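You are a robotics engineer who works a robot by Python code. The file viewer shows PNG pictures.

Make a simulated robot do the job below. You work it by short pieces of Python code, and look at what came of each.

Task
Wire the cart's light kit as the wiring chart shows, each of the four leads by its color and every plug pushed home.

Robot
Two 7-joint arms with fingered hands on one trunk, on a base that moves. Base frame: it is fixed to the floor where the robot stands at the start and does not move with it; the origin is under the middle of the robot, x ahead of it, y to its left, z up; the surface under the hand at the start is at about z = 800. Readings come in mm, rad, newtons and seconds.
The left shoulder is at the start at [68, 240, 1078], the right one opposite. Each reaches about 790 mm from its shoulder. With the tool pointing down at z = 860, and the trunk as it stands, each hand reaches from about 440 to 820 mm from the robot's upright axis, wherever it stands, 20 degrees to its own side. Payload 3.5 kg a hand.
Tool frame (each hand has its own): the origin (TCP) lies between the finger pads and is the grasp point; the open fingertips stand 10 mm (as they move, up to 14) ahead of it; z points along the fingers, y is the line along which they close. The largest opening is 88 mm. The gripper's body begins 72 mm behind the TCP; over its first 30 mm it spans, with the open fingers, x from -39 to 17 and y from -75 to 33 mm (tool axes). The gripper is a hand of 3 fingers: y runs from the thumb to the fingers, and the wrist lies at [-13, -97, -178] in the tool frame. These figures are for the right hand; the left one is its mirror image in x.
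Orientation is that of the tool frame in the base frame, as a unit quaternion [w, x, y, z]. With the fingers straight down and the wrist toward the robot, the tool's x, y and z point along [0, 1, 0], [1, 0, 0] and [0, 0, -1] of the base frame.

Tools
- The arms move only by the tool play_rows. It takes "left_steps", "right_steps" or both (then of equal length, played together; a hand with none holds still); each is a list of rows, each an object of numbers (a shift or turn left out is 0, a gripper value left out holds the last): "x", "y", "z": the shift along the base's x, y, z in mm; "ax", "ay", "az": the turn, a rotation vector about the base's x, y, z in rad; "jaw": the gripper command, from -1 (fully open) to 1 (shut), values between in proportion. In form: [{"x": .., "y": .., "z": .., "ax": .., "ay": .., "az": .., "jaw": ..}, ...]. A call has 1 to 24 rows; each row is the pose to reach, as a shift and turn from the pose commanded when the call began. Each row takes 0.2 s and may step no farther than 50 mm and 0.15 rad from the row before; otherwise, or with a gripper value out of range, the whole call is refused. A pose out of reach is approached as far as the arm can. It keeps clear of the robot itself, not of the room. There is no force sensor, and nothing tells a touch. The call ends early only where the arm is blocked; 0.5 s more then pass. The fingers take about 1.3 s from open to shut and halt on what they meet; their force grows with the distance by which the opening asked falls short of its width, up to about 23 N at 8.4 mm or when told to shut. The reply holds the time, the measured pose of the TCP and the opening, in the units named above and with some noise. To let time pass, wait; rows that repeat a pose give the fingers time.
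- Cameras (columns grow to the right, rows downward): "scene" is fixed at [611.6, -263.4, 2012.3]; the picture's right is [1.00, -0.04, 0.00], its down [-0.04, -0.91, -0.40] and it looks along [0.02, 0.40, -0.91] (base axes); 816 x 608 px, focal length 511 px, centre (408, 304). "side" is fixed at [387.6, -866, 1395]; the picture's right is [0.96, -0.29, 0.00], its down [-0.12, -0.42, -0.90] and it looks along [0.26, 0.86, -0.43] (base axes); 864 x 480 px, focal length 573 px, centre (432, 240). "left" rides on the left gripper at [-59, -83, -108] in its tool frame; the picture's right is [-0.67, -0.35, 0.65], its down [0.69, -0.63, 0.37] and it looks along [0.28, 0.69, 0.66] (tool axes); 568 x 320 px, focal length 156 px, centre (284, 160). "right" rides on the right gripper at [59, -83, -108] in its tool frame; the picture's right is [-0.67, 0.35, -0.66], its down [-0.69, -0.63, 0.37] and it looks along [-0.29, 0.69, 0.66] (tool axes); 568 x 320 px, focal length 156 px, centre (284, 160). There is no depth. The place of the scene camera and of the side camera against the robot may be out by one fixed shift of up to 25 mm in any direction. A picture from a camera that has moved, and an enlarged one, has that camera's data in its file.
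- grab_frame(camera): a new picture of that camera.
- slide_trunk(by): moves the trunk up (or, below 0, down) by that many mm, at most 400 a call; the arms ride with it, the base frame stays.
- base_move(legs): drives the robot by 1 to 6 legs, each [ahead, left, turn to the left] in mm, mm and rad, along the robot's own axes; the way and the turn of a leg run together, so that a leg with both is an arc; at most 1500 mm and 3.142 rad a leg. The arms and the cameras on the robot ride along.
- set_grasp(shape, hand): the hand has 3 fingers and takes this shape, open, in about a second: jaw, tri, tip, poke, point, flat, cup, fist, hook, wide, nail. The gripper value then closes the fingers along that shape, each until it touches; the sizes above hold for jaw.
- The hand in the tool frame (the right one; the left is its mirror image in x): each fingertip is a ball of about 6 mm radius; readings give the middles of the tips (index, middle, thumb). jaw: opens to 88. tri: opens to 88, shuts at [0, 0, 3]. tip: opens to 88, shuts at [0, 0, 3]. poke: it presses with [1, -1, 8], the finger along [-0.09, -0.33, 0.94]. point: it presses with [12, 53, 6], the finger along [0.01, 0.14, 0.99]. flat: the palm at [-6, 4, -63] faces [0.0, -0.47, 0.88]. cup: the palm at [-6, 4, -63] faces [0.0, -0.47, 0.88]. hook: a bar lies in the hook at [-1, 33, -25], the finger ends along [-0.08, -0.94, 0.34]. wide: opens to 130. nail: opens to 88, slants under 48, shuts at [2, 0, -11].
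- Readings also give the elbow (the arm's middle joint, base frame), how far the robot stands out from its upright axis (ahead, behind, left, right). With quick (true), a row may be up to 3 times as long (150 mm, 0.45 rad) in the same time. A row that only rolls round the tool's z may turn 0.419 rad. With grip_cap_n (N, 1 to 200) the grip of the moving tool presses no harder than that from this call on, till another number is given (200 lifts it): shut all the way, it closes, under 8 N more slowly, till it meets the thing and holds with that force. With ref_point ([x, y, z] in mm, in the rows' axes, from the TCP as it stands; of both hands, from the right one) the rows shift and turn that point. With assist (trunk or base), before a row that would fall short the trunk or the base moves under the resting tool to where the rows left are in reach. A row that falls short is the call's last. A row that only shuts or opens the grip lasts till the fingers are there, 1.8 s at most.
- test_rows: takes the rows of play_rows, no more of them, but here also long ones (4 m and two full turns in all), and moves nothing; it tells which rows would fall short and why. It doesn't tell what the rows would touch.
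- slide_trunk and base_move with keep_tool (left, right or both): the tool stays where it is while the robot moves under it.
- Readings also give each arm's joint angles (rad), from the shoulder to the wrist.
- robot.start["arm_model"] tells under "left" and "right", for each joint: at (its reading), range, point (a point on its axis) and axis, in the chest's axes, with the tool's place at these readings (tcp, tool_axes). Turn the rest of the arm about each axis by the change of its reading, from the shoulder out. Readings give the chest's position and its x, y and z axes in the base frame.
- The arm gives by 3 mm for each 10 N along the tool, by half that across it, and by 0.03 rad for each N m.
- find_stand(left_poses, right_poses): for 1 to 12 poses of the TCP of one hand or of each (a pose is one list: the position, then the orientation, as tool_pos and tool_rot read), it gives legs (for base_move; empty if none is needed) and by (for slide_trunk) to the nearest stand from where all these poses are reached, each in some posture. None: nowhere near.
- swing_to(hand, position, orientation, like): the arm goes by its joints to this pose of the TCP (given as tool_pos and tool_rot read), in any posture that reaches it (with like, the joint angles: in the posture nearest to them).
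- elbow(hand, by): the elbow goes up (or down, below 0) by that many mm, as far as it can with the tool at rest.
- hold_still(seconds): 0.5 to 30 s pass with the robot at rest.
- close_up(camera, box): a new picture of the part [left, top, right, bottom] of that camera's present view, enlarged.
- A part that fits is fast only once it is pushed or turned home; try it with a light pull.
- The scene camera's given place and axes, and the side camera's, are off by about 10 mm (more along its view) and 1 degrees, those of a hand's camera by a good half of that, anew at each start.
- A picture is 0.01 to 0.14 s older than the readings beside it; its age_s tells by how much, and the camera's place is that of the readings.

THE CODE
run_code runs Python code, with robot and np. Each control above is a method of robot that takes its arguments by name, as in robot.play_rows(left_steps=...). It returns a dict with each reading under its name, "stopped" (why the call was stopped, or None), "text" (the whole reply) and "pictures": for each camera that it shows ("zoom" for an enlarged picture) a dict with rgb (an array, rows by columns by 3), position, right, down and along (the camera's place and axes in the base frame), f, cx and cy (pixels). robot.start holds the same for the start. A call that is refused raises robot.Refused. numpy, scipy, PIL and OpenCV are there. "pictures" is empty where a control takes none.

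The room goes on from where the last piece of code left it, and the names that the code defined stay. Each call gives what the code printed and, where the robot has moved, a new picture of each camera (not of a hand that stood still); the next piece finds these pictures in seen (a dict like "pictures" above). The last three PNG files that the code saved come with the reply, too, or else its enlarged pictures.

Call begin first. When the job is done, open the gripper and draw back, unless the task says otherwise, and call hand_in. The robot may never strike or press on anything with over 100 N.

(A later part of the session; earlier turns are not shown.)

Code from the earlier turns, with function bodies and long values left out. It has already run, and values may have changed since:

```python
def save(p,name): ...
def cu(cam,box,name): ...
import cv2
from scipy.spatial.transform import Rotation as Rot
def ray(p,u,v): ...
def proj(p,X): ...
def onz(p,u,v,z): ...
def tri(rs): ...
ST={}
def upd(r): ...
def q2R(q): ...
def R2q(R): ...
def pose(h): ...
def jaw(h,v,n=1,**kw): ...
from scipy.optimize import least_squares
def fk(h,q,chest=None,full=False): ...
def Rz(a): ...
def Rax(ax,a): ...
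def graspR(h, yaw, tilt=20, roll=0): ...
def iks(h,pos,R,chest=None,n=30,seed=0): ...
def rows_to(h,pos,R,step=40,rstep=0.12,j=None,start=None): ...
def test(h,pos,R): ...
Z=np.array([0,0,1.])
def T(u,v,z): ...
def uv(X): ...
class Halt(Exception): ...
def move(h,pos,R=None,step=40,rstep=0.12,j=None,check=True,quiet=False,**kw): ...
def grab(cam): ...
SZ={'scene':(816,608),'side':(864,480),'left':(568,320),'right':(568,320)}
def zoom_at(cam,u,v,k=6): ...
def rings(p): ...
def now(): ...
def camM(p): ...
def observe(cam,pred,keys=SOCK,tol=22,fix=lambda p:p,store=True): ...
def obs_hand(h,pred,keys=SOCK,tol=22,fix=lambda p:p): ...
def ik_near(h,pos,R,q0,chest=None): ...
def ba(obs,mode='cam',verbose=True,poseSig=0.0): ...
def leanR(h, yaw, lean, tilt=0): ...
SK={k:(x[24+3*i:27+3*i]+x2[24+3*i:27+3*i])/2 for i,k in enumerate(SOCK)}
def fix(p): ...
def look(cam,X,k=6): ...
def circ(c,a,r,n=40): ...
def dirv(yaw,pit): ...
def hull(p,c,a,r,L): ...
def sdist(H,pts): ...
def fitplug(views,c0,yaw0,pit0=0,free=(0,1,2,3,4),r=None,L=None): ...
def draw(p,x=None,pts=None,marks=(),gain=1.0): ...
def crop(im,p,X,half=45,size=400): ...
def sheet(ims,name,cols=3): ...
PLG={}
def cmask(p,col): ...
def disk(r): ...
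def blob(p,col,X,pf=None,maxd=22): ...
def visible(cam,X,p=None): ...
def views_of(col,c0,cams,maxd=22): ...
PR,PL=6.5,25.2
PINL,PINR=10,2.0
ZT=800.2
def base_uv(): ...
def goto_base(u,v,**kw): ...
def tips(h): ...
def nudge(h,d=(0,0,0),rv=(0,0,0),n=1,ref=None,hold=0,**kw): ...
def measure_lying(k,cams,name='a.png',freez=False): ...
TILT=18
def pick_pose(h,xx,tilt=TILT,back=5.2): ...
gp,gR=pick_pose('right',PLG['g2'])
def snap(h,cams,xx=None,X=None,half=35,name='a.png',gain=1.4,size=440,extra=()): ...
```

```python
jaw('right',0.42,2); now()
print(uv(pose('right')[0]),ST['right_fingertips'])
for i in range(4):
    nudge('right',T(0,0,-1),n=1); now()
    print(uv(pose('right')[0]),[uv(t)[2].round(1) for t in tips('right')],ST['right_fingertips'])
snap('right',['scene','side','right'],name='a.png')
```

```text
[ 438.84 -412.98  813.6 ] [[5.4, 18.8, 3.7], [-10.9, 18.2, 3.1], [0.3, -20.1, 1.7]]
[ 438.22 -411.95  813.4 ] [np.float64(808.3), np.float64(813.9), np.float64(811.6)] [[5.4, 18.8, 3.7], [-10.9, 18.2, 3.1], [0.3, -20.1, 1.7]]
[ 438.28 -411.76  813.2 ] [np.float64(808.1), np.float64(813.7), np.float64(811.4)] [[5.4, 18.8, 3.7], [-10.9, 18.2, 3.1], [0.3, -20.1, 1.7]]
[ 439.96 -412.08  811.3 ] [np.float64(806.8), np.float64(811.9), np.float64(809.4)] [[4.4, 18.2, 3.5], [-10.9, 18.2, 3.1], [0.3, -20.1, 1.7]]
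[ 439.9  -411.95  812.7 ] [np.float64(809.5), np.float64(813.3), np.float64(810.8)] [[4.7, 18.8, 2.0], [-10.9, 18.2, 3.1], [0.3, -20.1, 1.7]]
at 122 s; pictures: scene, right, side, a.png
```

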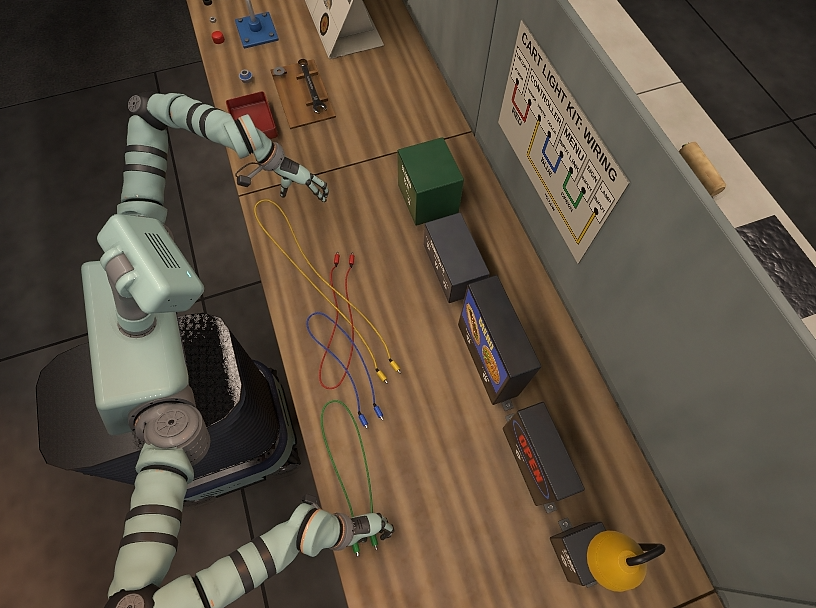

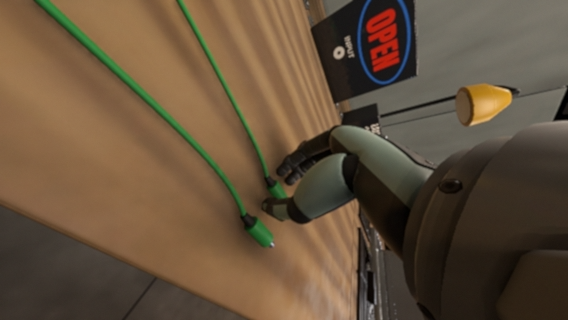

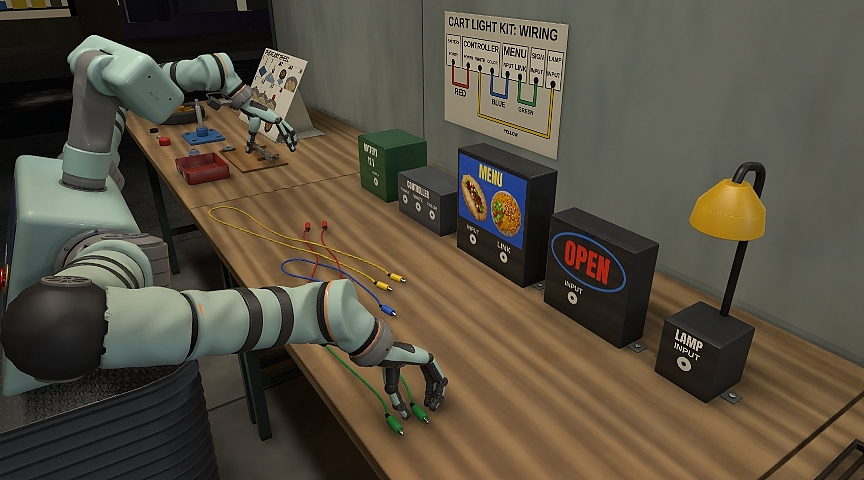

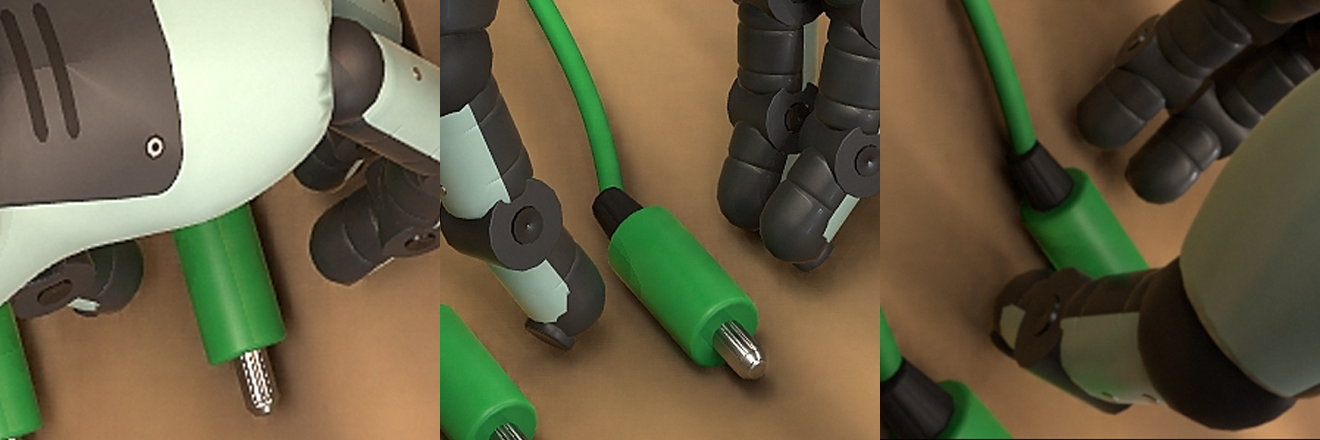

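```python
p,R=pose('right')
Rn=graspR('right',17.3-91,15,roll=0)
a=dirv(np.radians(17.3-91),0)
Rt=Rax(a,3)@Rn
print('thumb dz',(Rt@np.array([0,-12,0]))[2])
if (Rt@np.array([0,-12,0]))[2]>0: Rt=Rax(a,-3)@Rn
rv=Rot.from_matrix(Rt@R.T).as_rotvec(); print(rv)
nudge('right',T(-0.5,-1,0.5),rv,n=2); now()
print(uv(pose('right')[0]),[uv(t) for t in tips('right')])
r=jaw('right',1,1,grip_cap_n=10); now()
print(ST['right_grip_width'],uv(pose('right')[0]),[uv(t) for t in tips('right')],ST['right_fingertips'])
snap('right',['scene','side','right'],name='a.png')
nudge('right',T(0,0,32),n=4); now()
print(ST['right_grip_width'],uv(pose('right')[0]),ST['right_fingertips'])
snap('right',['scene','side','right'],name='b.png')
```

```text
thumb dz -0.628031474915326
[ 0.06 -0.03  0.01]
[ 437.25 -410.71  811.6 ] [array([ 457.28, -406.73,  806.85]), array([ 455.21, -422.39,  812.32]), array([ 418.57, -412.33,  807.9 ])]
5.7 [ 438.79 -410.14  811.7 ] [array([ 449.38, -406.92,  806.08]), array([ 446.98, -420.27,  812.02]), array([ 428.76, -410.64,  808.12])] [[4.9, 10.2, 5.1], [-9.6, 8.4, 2.7], [0.1, -10.2, 3.1]]
0.0 [ 437.34 -412.1   840.4 ] [[6.2, 2.8, 2.3], [-9.1, 1.9, 3.0], [-1.1, -1.9, 2.4]]
at 126 s; pictures: scene, right, side, a.png, b.png
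```

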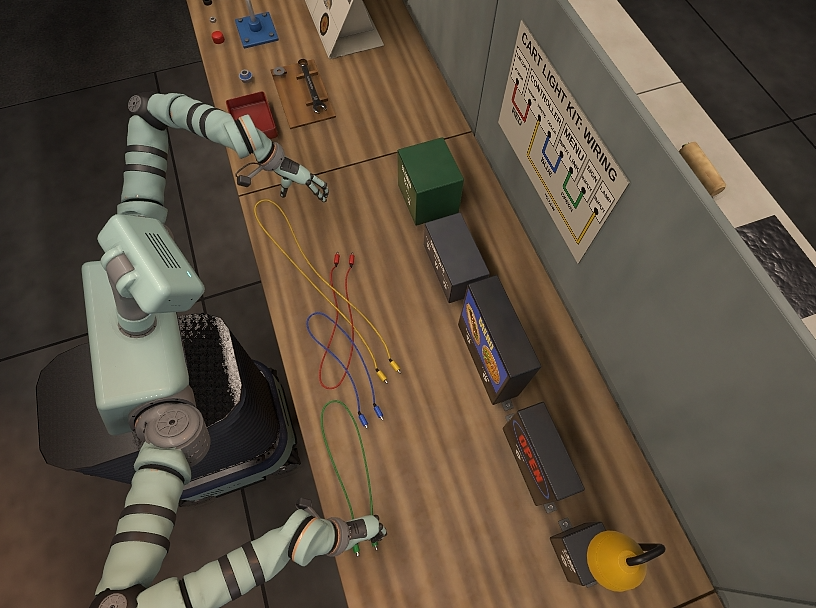

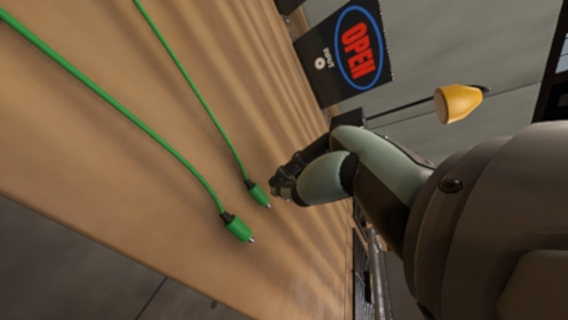

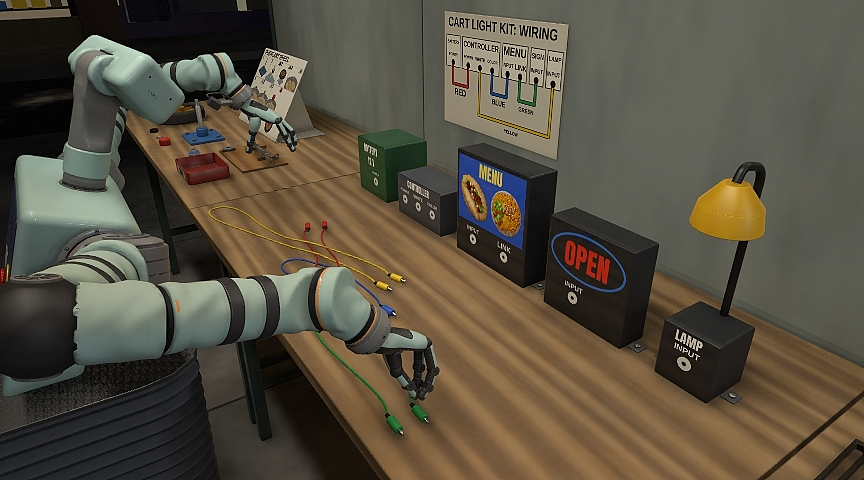

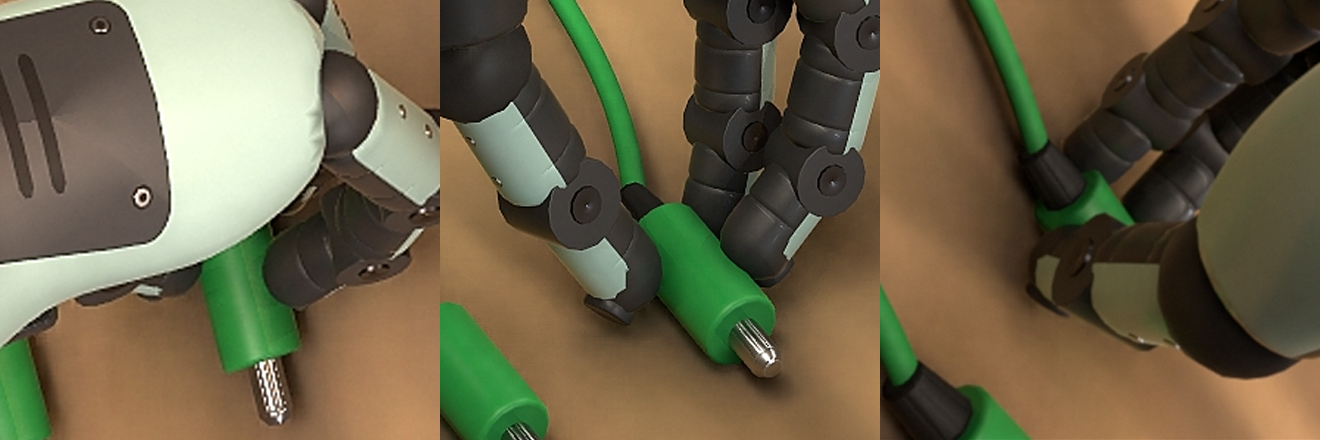

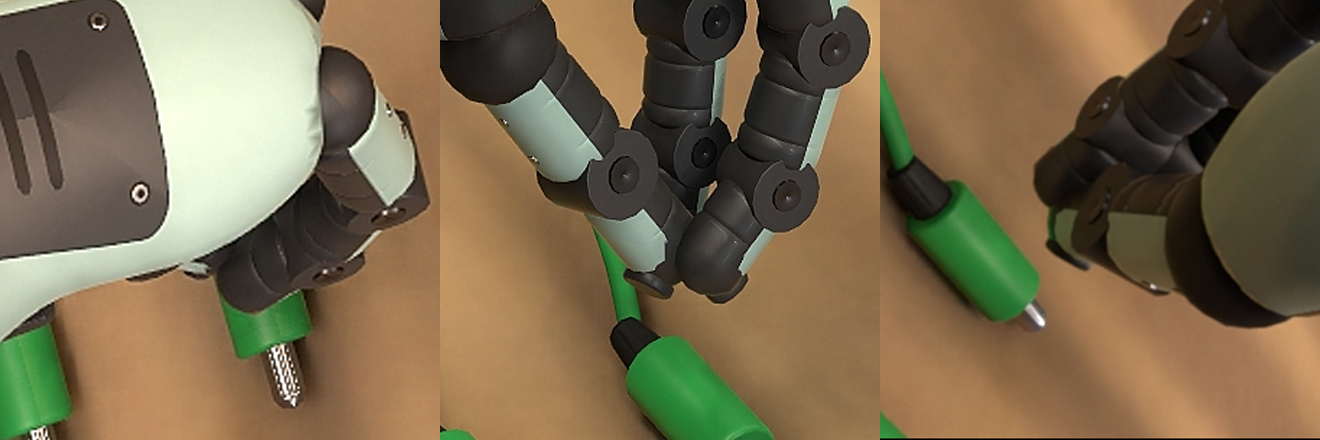

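```python
nudge('right',T(0,0,40),n=2)
upd(robot.set_grasp(shape='tip',hand='right'))
jaw('right',0.38,2); now()
print(ST['right_fingertips'],ST['right_grip_width'])
PLG['g2']=measure_lying('g2',['side','right'])
def pick_pose(h,xx,tilt=30,back=4.0,z=809.6):
    R=graspR(h,np.degrees(xx[3]),tilt)
    a=dirv(xx[3],0); p=xx[:3]-a*back+R[:,1]*0.8; p[2]=z
    return p,R
gp,gR=pick_pose('right',PLG['g2'])
move('right',gp+Z*45,gR,step=20)
move('right',gp+Z*8,gR,step=12); now()
print([uv(t) for t in tips('right')])
xx=measure_lying('g2',['scene','side','right'])
```

```text
[[0.5, 21.1, 2.8], [-6.9, -3.3, -38.5], [-0.2, -20.5, 2.2]] 26.3
   side [ 438.52 -421.15  806.7 ] -91.7 0.18
   right [ 439.03 -419.7   806.7 ] -89.6 0.21
g2 [ 438.73 -420.81  806.7 ] -91.7 0.23
right at uv [ 441.83 -417.16  855.4 ] err [ 2.19 -0.33  0.8 ] ang 0.1 w 26.3
right at uv [ 440.22 -418.65  818.2 ] err [ 0.57 -1.81  0.6 ] ang 0.1 w 26.3
[array([ 461.31, -420.13,  815.63]), array([ 437.32, -405.23,  855.1 ]), array([ 419.72, -419.23,  816.49])]
   scene [ 438.08 -419.84  806.7 ] -90.9 0.12
   side [ 438.56 -421.18  806.7 ] -91.5 0.15
   right [ 437.97 -418.67  806.7 ] -90.6 0.14
g2 [ 438.17 -419.92  806.7 ] -91.1 0.28
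at 133 s; pictures: scene, right, side, a.png
```

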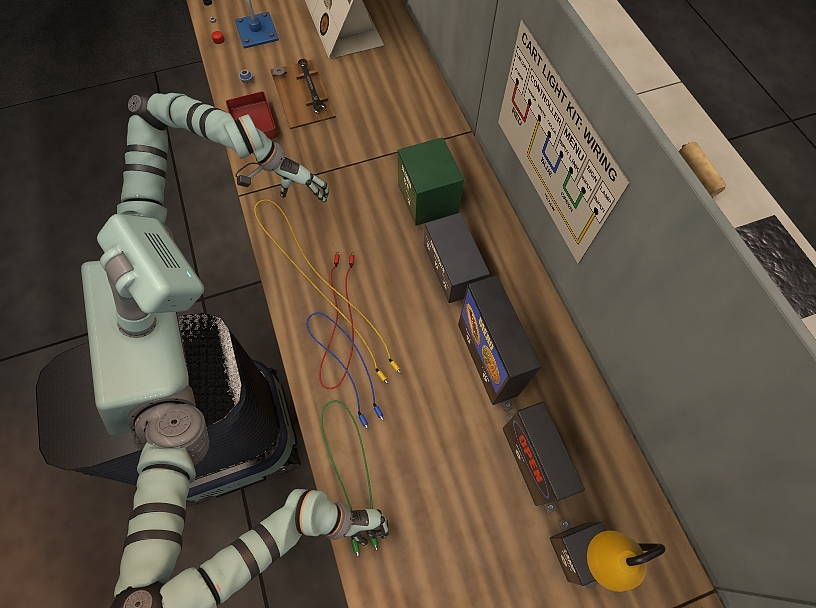

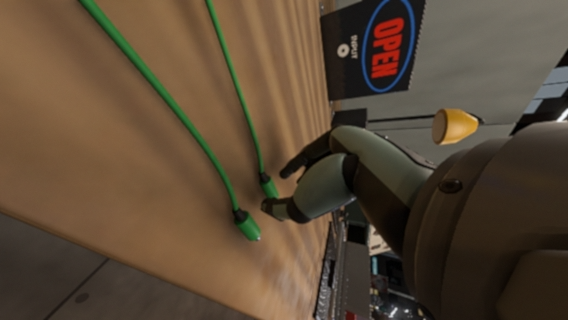

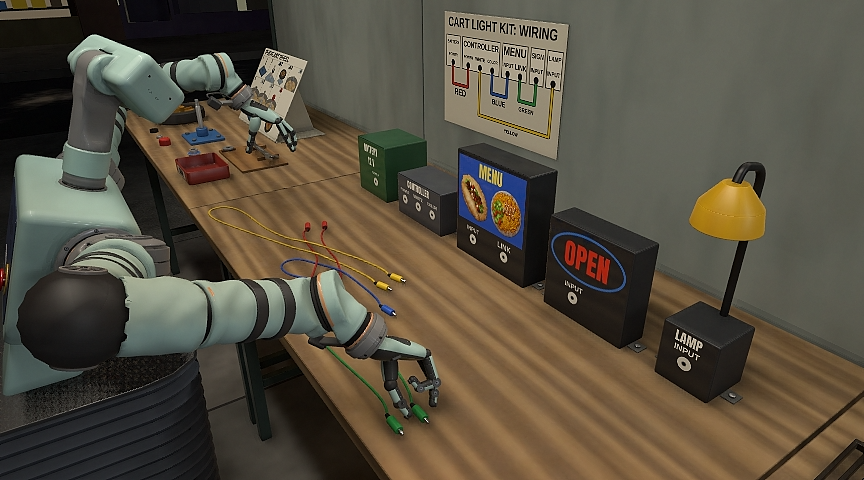

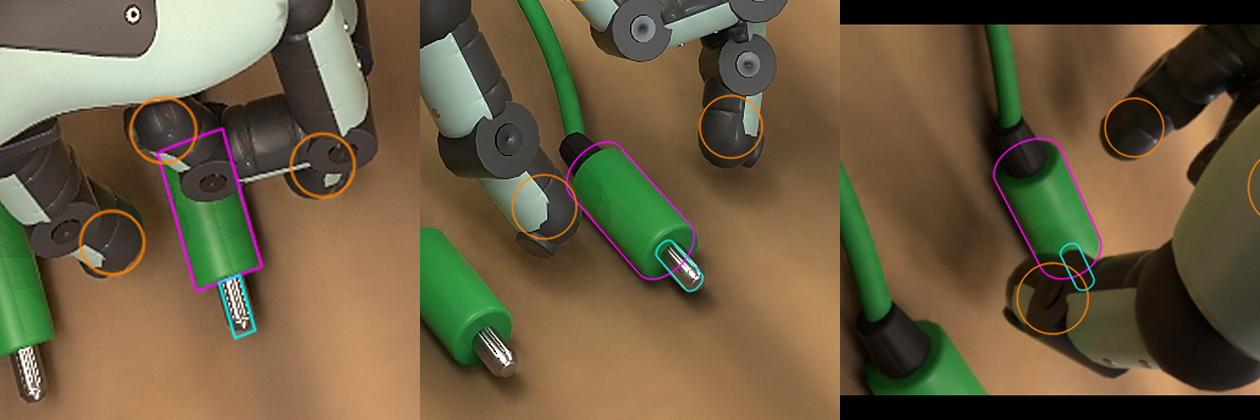

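```python
nudge('right',T(-1.3,1.5,-6),n=2); now(); print(uv(pose('right')[0]),ST['right_fingertips'])
for i in range(3):
    nudge('right',T(0,0,-1.2),n=1); now()
    print(uv(pose('right')[0]),[uv(t)[2].round(1) for t in tips('right')],ST['right_fingertips'])
r=jaw('right',1,1,grip_cap_n=6); now()
print(ST['right_grip_width'],uv(pose('right')[0]),[uv(t) for t in tips('right')],ST['right_fingertips'])
snap('right',['scene','side','right'],name='a.png')
nudge('right',T(0,0,24),n=4); now()
print(ST['right_grip_width'],uv(pose('right')[0]),ST['right_fingertips'])
snap('right',['scene','side','right'],name='b.png')
```

```text
[ 437.2  -414.88  812.4 ] [[0.5, 21.1, 2.8], [-6.9, -3.3, -38.5], [-0.2, -20.5, 2.2]]
[ 438.16 -415.18  812.5 ] [np.float64(809.8), np.float64(849.3), np.float64(810.7)] [[0.5, 21.1, 2.8], [-6.9, -3.3, -38.5], [-0.2, -20.5, 2.2]]
[ 437.   -415.87  810.4 ] [np.float64(807.7), np.float64(847.2), np.float64(808.6)] [[0.5, 21.1, 2.8], [-6.9, -3.3, -38.5], [-0.2, -20.5, 2.2]]
[ 436.97 -415.65  810.1 ] [np.float64(807.4), np.float64(846.9), np.float64(808.3)] [[0.5, 21.1, 2.8], [-6.9, -3.3, -38.5], [-0.2, -20.5, 2.2]]
5.2 [ 439.13 -414.75  811.  ] [array([ 448.2 , -416.09,  806.32]), array([ 437.05, -399.75,  850.75]), array([ 427.11, -415.21,  809.39])] [[1.4, 9.1, 4.6], [-6.9, -2.5, -41.9], [0.1, -12.0, 1.8]]
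7.3 [ 437.76 -414.11  832.4 ] [[1.4, 9.1, 4.6], [-6.4, -0.8, -46.0], [0.0, -12.6, 2.7]]
at 140 s; pictures: scene, right, side, a.png, b.png
```

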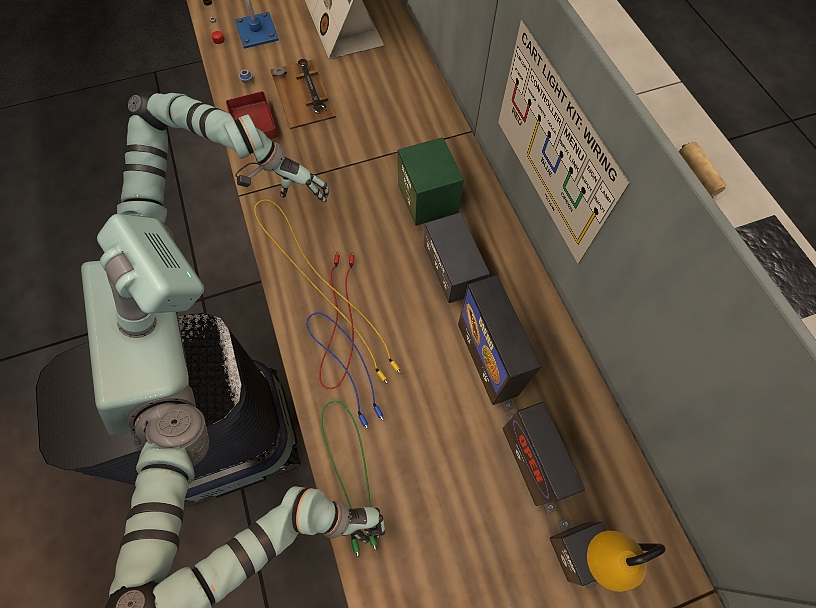

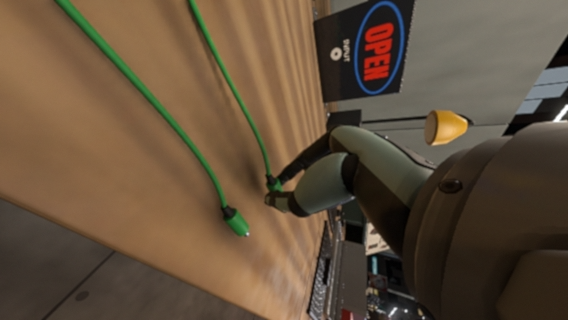

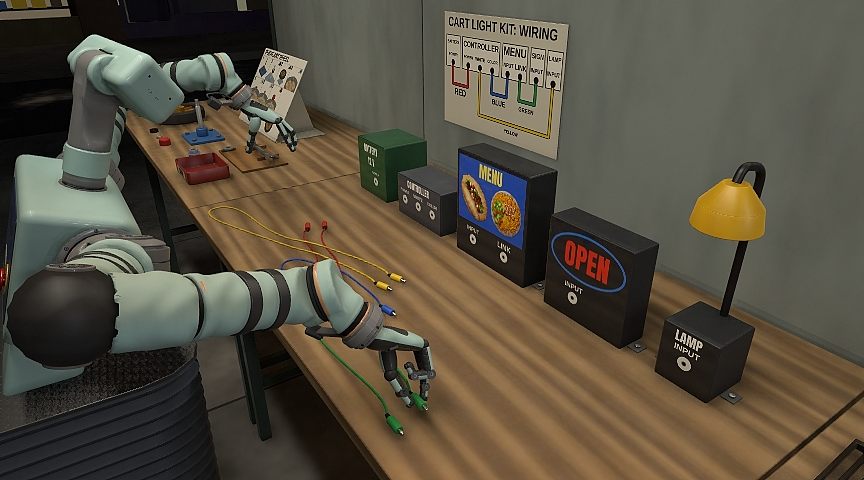

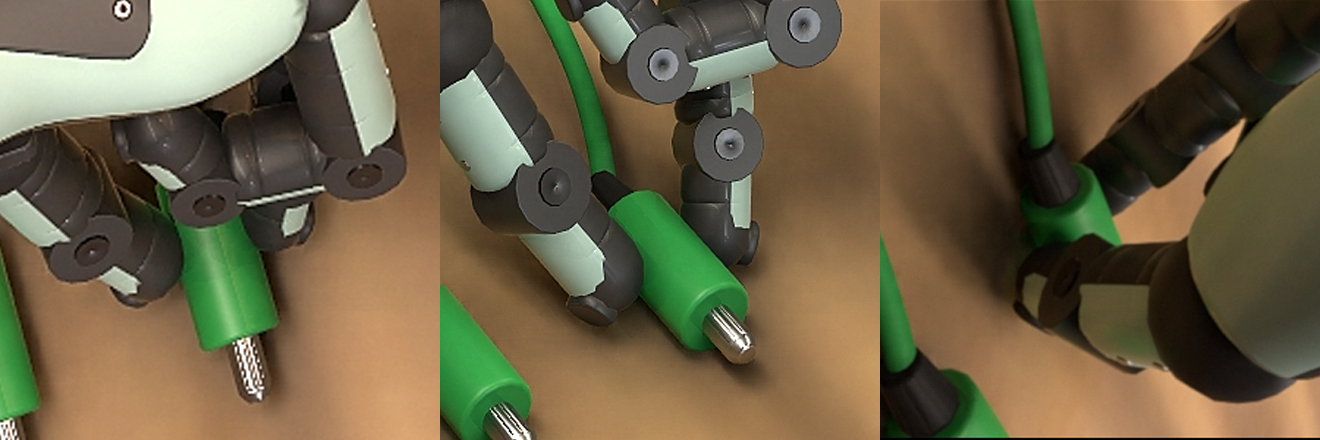

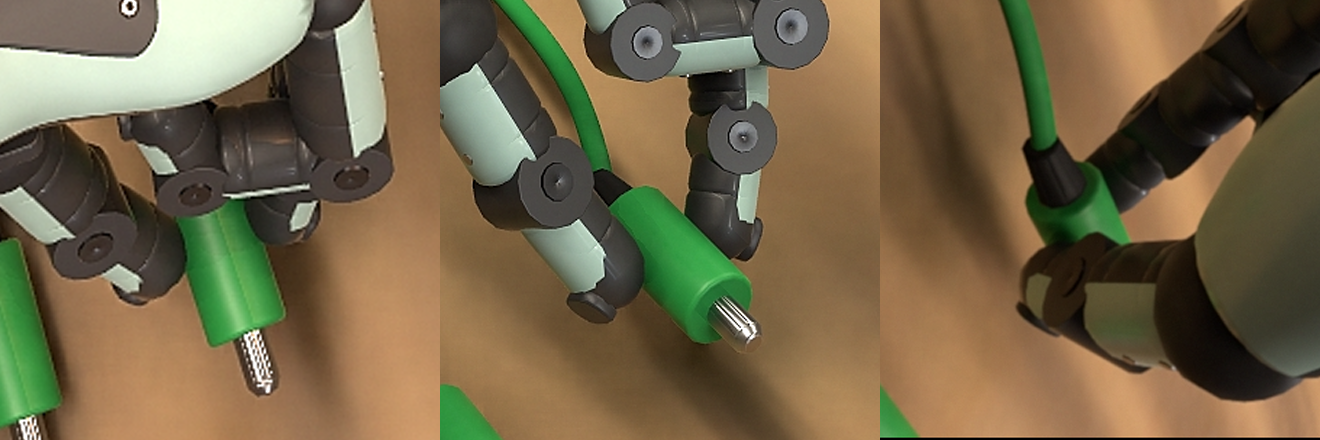

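```python
def fitplug(views,c0,yaw0,pit0=0,free=(0,1,2,3,4),r=None,L=None,shift=0.0):
    x0=np.r_[c0,yaw0,pit0,r or PR,L or PL]; free=list(free); nv=len(views); nf=len(free)
    def res(y,sc):
        x=x0.copy(); x[free]=y[:nf]; out=[]
        for i,(p,pts) in enumerate(views):
            s=p['f']/((x[:3]-p['position'])@p['along'])
            off=y[nf+2*i:nf+2*i+2] if shift else np.zeros(2)
            d=(sdist(hull(p,x[:3],dirv(x[3],x[4]),x[5],x[6]),pts+off*s)+0.5)/s
            c=np.where(d>0,3*sc,sc)
            out.append(np.sign(d)*c*np.sqrt(np.log1p((d/c)**2)))
            if shift: out.append(off/shift*0.6)
        out.append((x[:3]-x0[:3])*0.02); out.append((x[3:5]-x0[3:5])*1.0)
        return np.concatenate(out)
    y=np.r_[x0[free],np.zeros(2*nv if shift else 0)]; xs=np.r_[np.array([1,1,1,.05,.05,1,1])[free],np.ones(len(y)-nf)]
    for sc in (1.5,0.5,0.22):
        s=least_squares(res,y,x_scale=xs,args=(sc,),max_nfev=40); y=s.x
    x=x0.copy(); x[free]=y[:nf]
    fitplug.off=y[nf:].reshape(-1,2)
    return x,float(np.median(np.abs(s.fun)))
HELD={}
def held_pred(h):
    p,R=pose(h); c,a=HELD[h]; a=R@a
    return np.r_[p+R@c,np.arctan2(a[1],a[0]),np.arcsin(a[2]),PR,PL]
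def measure_held(h,col,cams,name='a.png',extra=(),half=35,store=True,gain=1.4):
    x0=held_pred(h); vs=views_of(col,x0[:3],cams,maxd=16); ok=[v for v in vs if v[1] is not None]
    xx,e=fitplug(ok,x0[:3],x0[3],x0[4],shift=0.7)
    p,R=pose(h); a=dirv(xx[3],xx[4])
    if store: HELD[h]=(R.T@(xx[:3]-p),R.T@a)
    print([v[0]['cam'] for v in ok],'c',uv(xx[:3]),'yaw %.1f pitch %.1f'%(np.degrees(xx[3])-17.3,np.degrees(xx[4])),'tip',uv(xx[:3]+a*(PL/2+PINL)),'e %.2f'%e,'tool',R.T@(xx[:3]-p),R.T@a,'off',fitplug.off.ravel())
    ims=[]
    for p_,pts in vs:
        ims.append(crop(draw(p_,xx,pts[::3] if pts is not None else None,list(extra),gain=gain),p_,xx[:3]+a*8,half,440))
    sheet(ims,name,len(ims) if len(ims)<4 else 2)
    return xx
def set_held(h,tilt=30):
    t=np.radians(tilt); a=np.array([(-1 if h=='right' else 1)*np.cos(t),0,np.sin(t)]); HELD[h]=(np.array([0,-1.5,3])+a*2.5,a)
set_held('right')
xx=measure_held('right','g',['scene','side','right'],'a.png')
nudge('right',T(0,0,0),n=4,grip_cap_n=12); now(); print(ST['right_grip_width'],ST['right_fingertips'])
xx=measure_held('right','g',['scene','side','right'],'b.png')
robot.hold_still(seconds=3); now(); print(ST['right_grip_width'],ST['right_fingertips'])
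xx=measure_held('right','g',['scene','side','right'],'c.png')
```

```text
['scene', 'side', 'right'] c [ 437.39 -419.02  828.33] yaw -90.5 pitch -0.1 tip [ 437.18 -441.61  828.28] e 0.16 tool [-2.21 -0.22  5.98] [-0.86  0.02  0.5 ] off [ 0.71  0.08 -0.19 -0.53 -0.5   0.38]
4.2 [[0.2, 8.4, 3.9], [-7.1, -1.6, -47.6], [-0.2, -12.3, 2.9]]
['scene', 'side', 'right'] c [ 437.85 -419.34  827.92] yaw -92.3 pitch 0.7 tip [ 436.96 -441.93  828.19] e 0.17 tool [-2.29  0.25  6.49] [-0.87 -0.01  0.49] off [ 0.78  0.14 -0.17 -0.66 -0.63  0.43]
4.2 [[0.2, 8.4, 3.9], [-7.1, -1.6, -47.6], [-0.2, -12.3, 2.9]]
['scene', 'side', 'right'] c [ 437.89 -419.31  827.79] yaw -92.5 pitch 0.8 tip [ 436.89 -441.88  828.1 ] e 0.17 tool [-2.19  0.29  6.59] [-0.87 -0.01  0.49] off [ 0.76  0.12 -0.16 -0.61 -0.59  0.42]
at 145 s; pictures: scene, right, side, a.png, b.png, c.png
```

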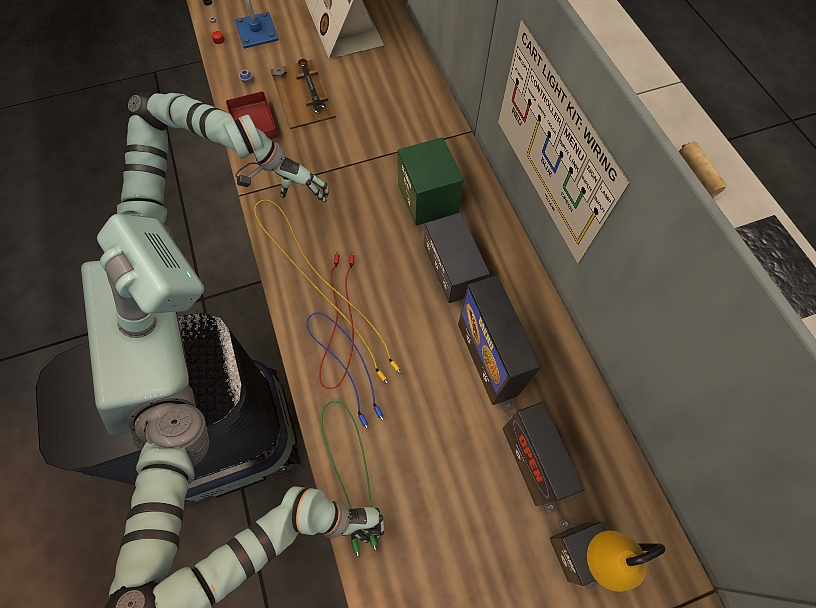

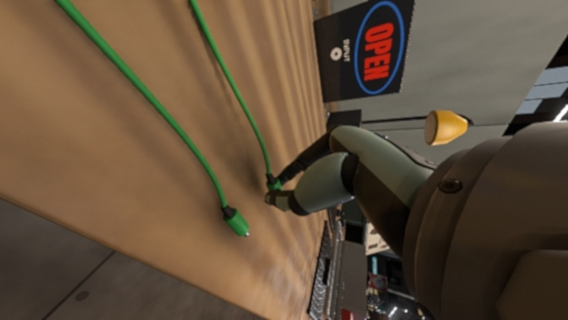

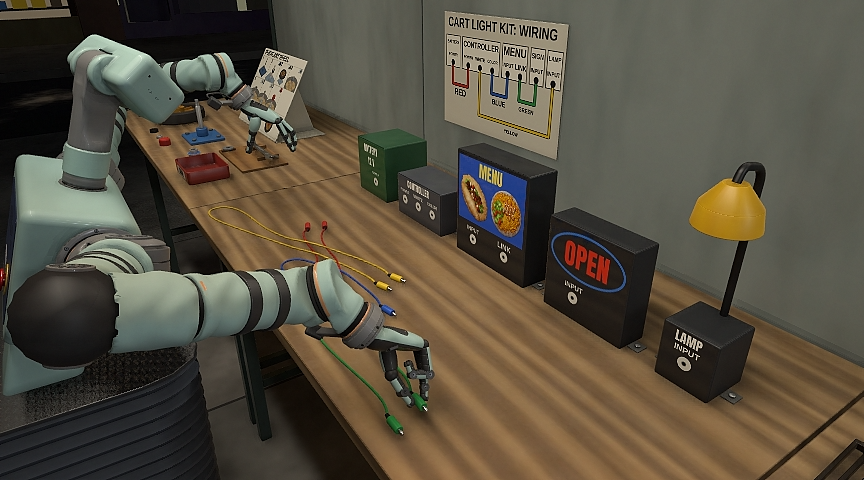

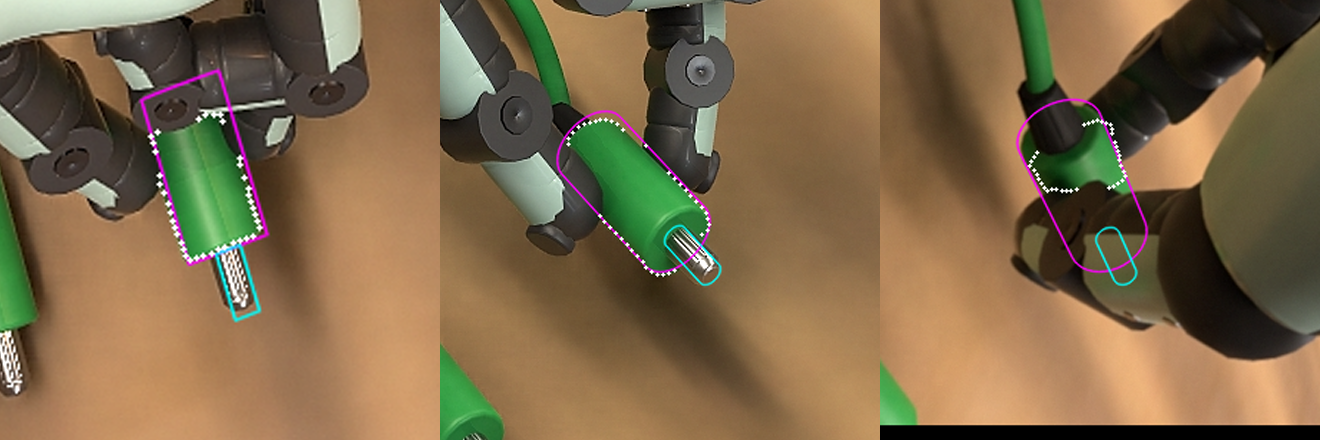

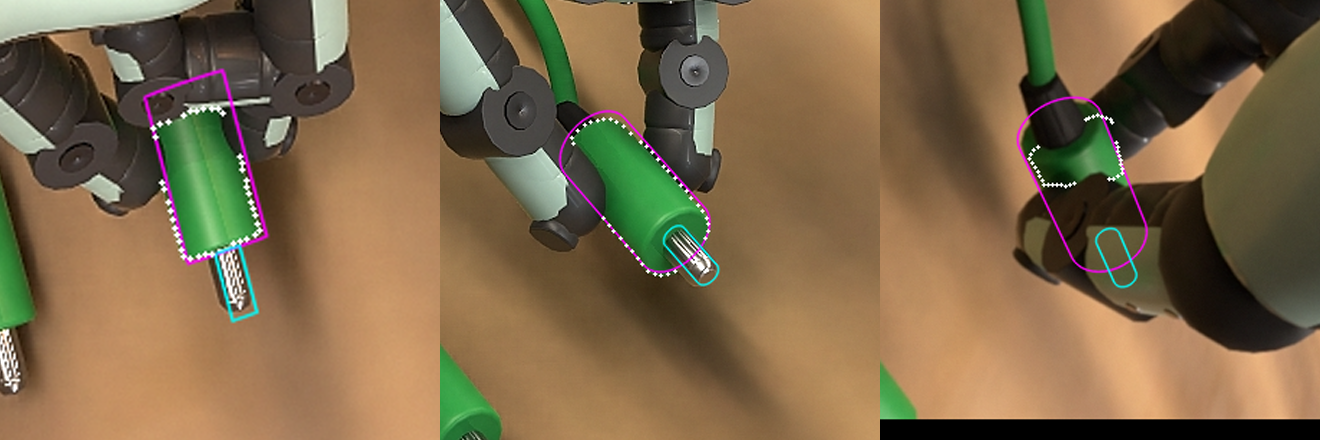

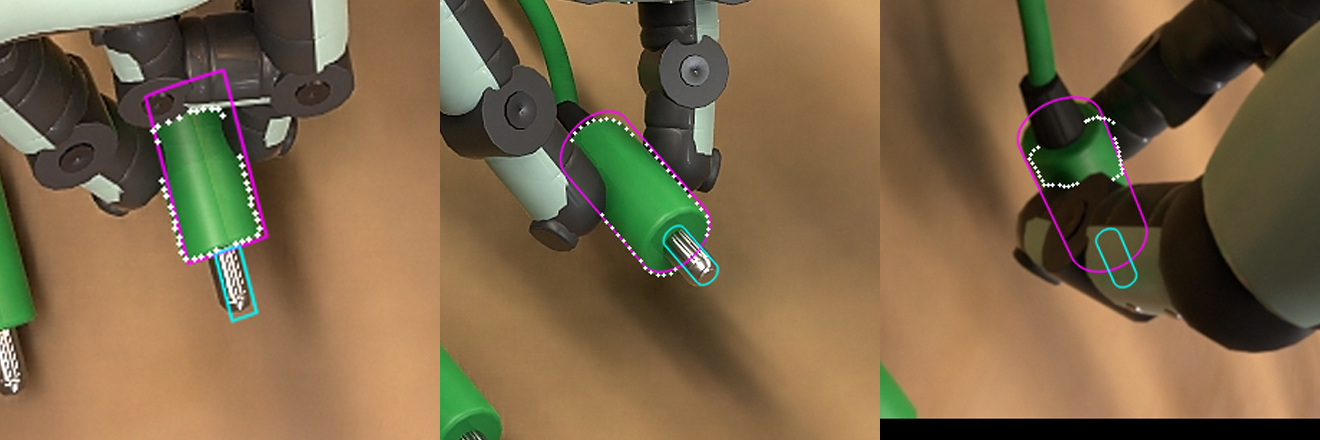

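```python
NY=17.05   # yaw of the socket axes
NA=dirv(np.radians(NY),0)
move('right',T(500,-430,870),graspR('right',17.3-70,30),step=20,rstep=0.08)
REF=zoom_at('right',277,190,6); 
goto_base(60,-20,keep_tool='right')
print(uv(pose('right')[0]),uv(pose('left')[0]),ST['right_joint angles'])
move('right',T(660,-420,870),graspR('right',17.3-25,30),step=20,rstep=0.08)
move('right',T(700,-300,870),graspR('right',NY,30),step=20,rstep=0.08)
now(); print(ST['right_grip_width'],ST['right_joint angles'])
xx=measure_held('right','g',['scene','side','right'],'a.png')
```

```text
right at uv [ 500.71 -430.58  868.8 ] err [ 0.71 -0.58 -1.2 ] ang 0.4 w 7.1
base (array([50.59,  1.  ]), 0.3) None
[ 499.04 -429.53  868.5 ] [568.81 241.37 980.9 ] [1.695, 2.295, -1.421, 2.47, 1.325, -0.976, 0.663]
right at uv [ 660.68 -420.39  871.  ] err [ 0.68 -0.39  1.  ] ang 0.4 w 5.7
right at uv [ 700.62 -300.54  869.1 ] err [ 0.62 -0.54 -0.9 ] ang 0.6 w 7.4
7.4 [1.714, 1.511, -1.337, 1.538, 2.557, -1.004, -1.274]
['scene', 'side', 'right'] c [ 705.68 -302.42  866.44] yaw -2.0 pitch 18.7 tip [ 727.07 -303.17  873.7 ] e 0.29 tool [-2.68 -2.21  4.7 ] [-0.98 -0.03  0.19] off [ 0.12 -0.08 -0.48 -0.35 -0.41  0.38]
at 156 s; pictures: scene, right, left, side, a.png
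```

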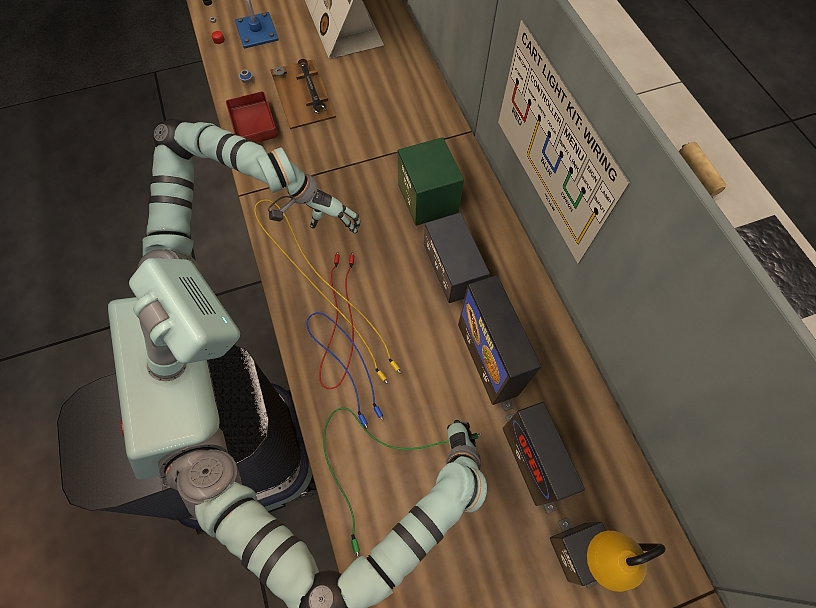

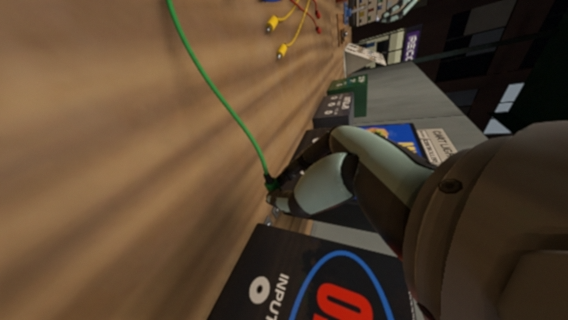

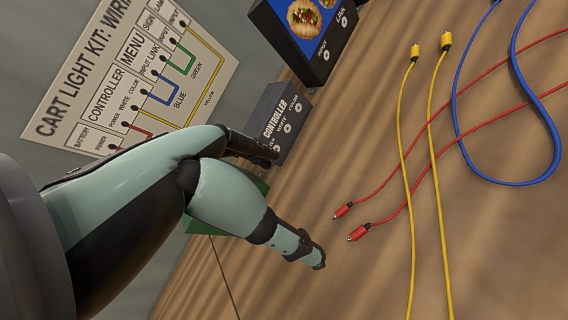

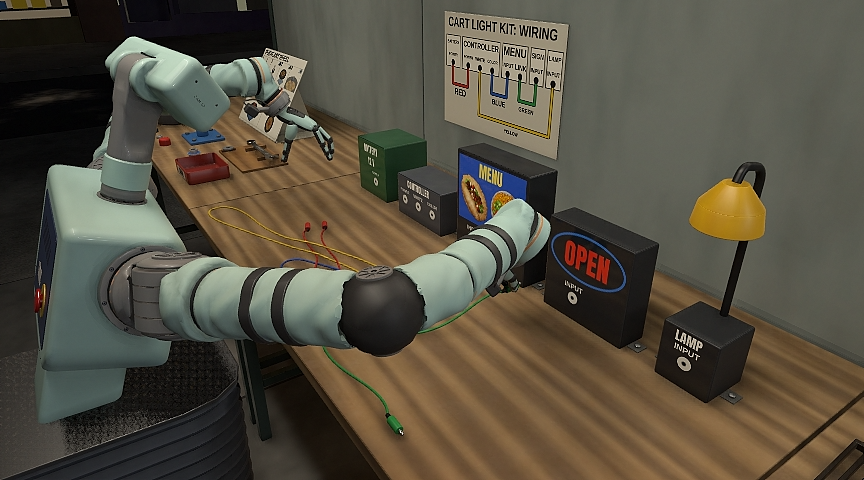

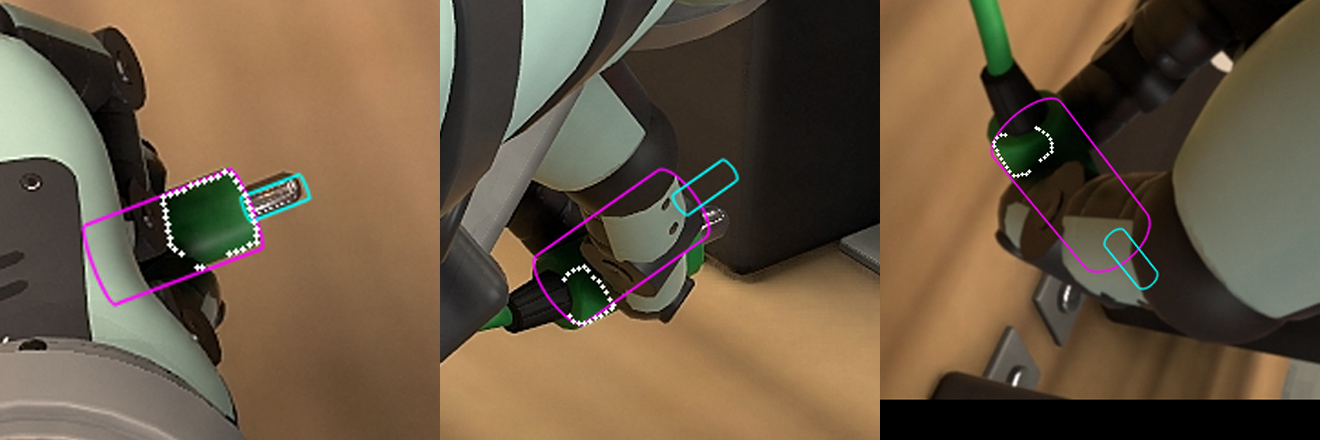

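```python
def cmask(p,col):
    im=cv2.GaussianBlur(np.asarray(p['rgb']).astype(np.float32),(0,0),1.1); r,g,b=im[...,0],im[...,1],im[...,2]
    if col=='g': m=(g-r>0.14*g+1.5)&(g-b>0.22*g+1.5)
    if col=='b': m=(b-r>0.2*b+3)&(b-g>0.15*b+2)
    if col=='r': m=(g<0.48*r)&(b<0.5*r)&(r>28)&(np.abs(g-b)<0.16*r)
    if col=='y': m=((b<0.33*r)|((r>190)&(b<0.5*r)))&(g>0.62*r)&(r>40)
    return m.astype(np.uint8)
set_held('right')
upd(robot.set_grasp(shape='tip',hand='left')); jaw('left',0.38,1)
move('left',T(660,120,930),leanR('left',-40,15))
move('left',T(710,50,870),leanR('left',-45,25))
print(ST['left_joint angles'])
def plug_to(h,tip,a=None,step=15,rstep=0.06,rot=True):
    # relative move that brings the held plug's pin tip to tip, its axis to a
    a=NA if a is None else a
    x=held_pred(h); a0=dirv(x[3],x[4]); t0=x[:3]+a0*(PL/2+PINL); p,R=pose(h)
    c=np.cross(a0,a); rv=c/(np.linalg.norm(c)+1e-9)*np.arcsin(np.linalg.norm(c)) if rot else np.zeros(3)
    d=tip-t0; n=int(max(1,np.ceil(np.linalg.norm(d)/step),np.ceil(np.linalg.norm(rv)/rstep)))
    print('shift',uv(d),'turn',uv(np.degrees(rv)))
    return nudge(h,d,rv,n=n,ref=t0-p)
plug_to('right',SK['mL']-NA*35+Z*5,rot=False); now()
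print(ST['right_joint angles'])
xx=measure_held('right','g',['scene','left','right'],'a.png',extra=[(SK['mL'],2)],gain=2.0)
```

```text
left at uv [659.   120.69 931.7 ] err [-1.    0.69  1.7 ] ang 0.4 w 27.5
left at uv [711.23  48.28 869.8 ] err [ 1.23 -1.72 -0.2 ] ang 0.2 w 27.5
[1.735, 1.101, -1.285, 1.78, 1.222, -0.574, 0.764]
shift [ 28.12 118.92 -15.82] turn [0. 0. 0.]
[1.88, 1.271, -1.478, 1.569, 2.297, -0.808, -1.004]
['scene', 'left', 'right'] c [ 732.8  -182.46  846.87] yaw -2.6 pitch 6.4 tip [ 755.23 -183.48  849.38] e 0.23 tool [-1.66 -2.6   7.77] [-0.92 -0.04  0.39] off [ 0.91 -0.16 -0.04 -0.01 -0.33 -0.75]
at 164 s; pictures: scene, right, left, side, a.png
```

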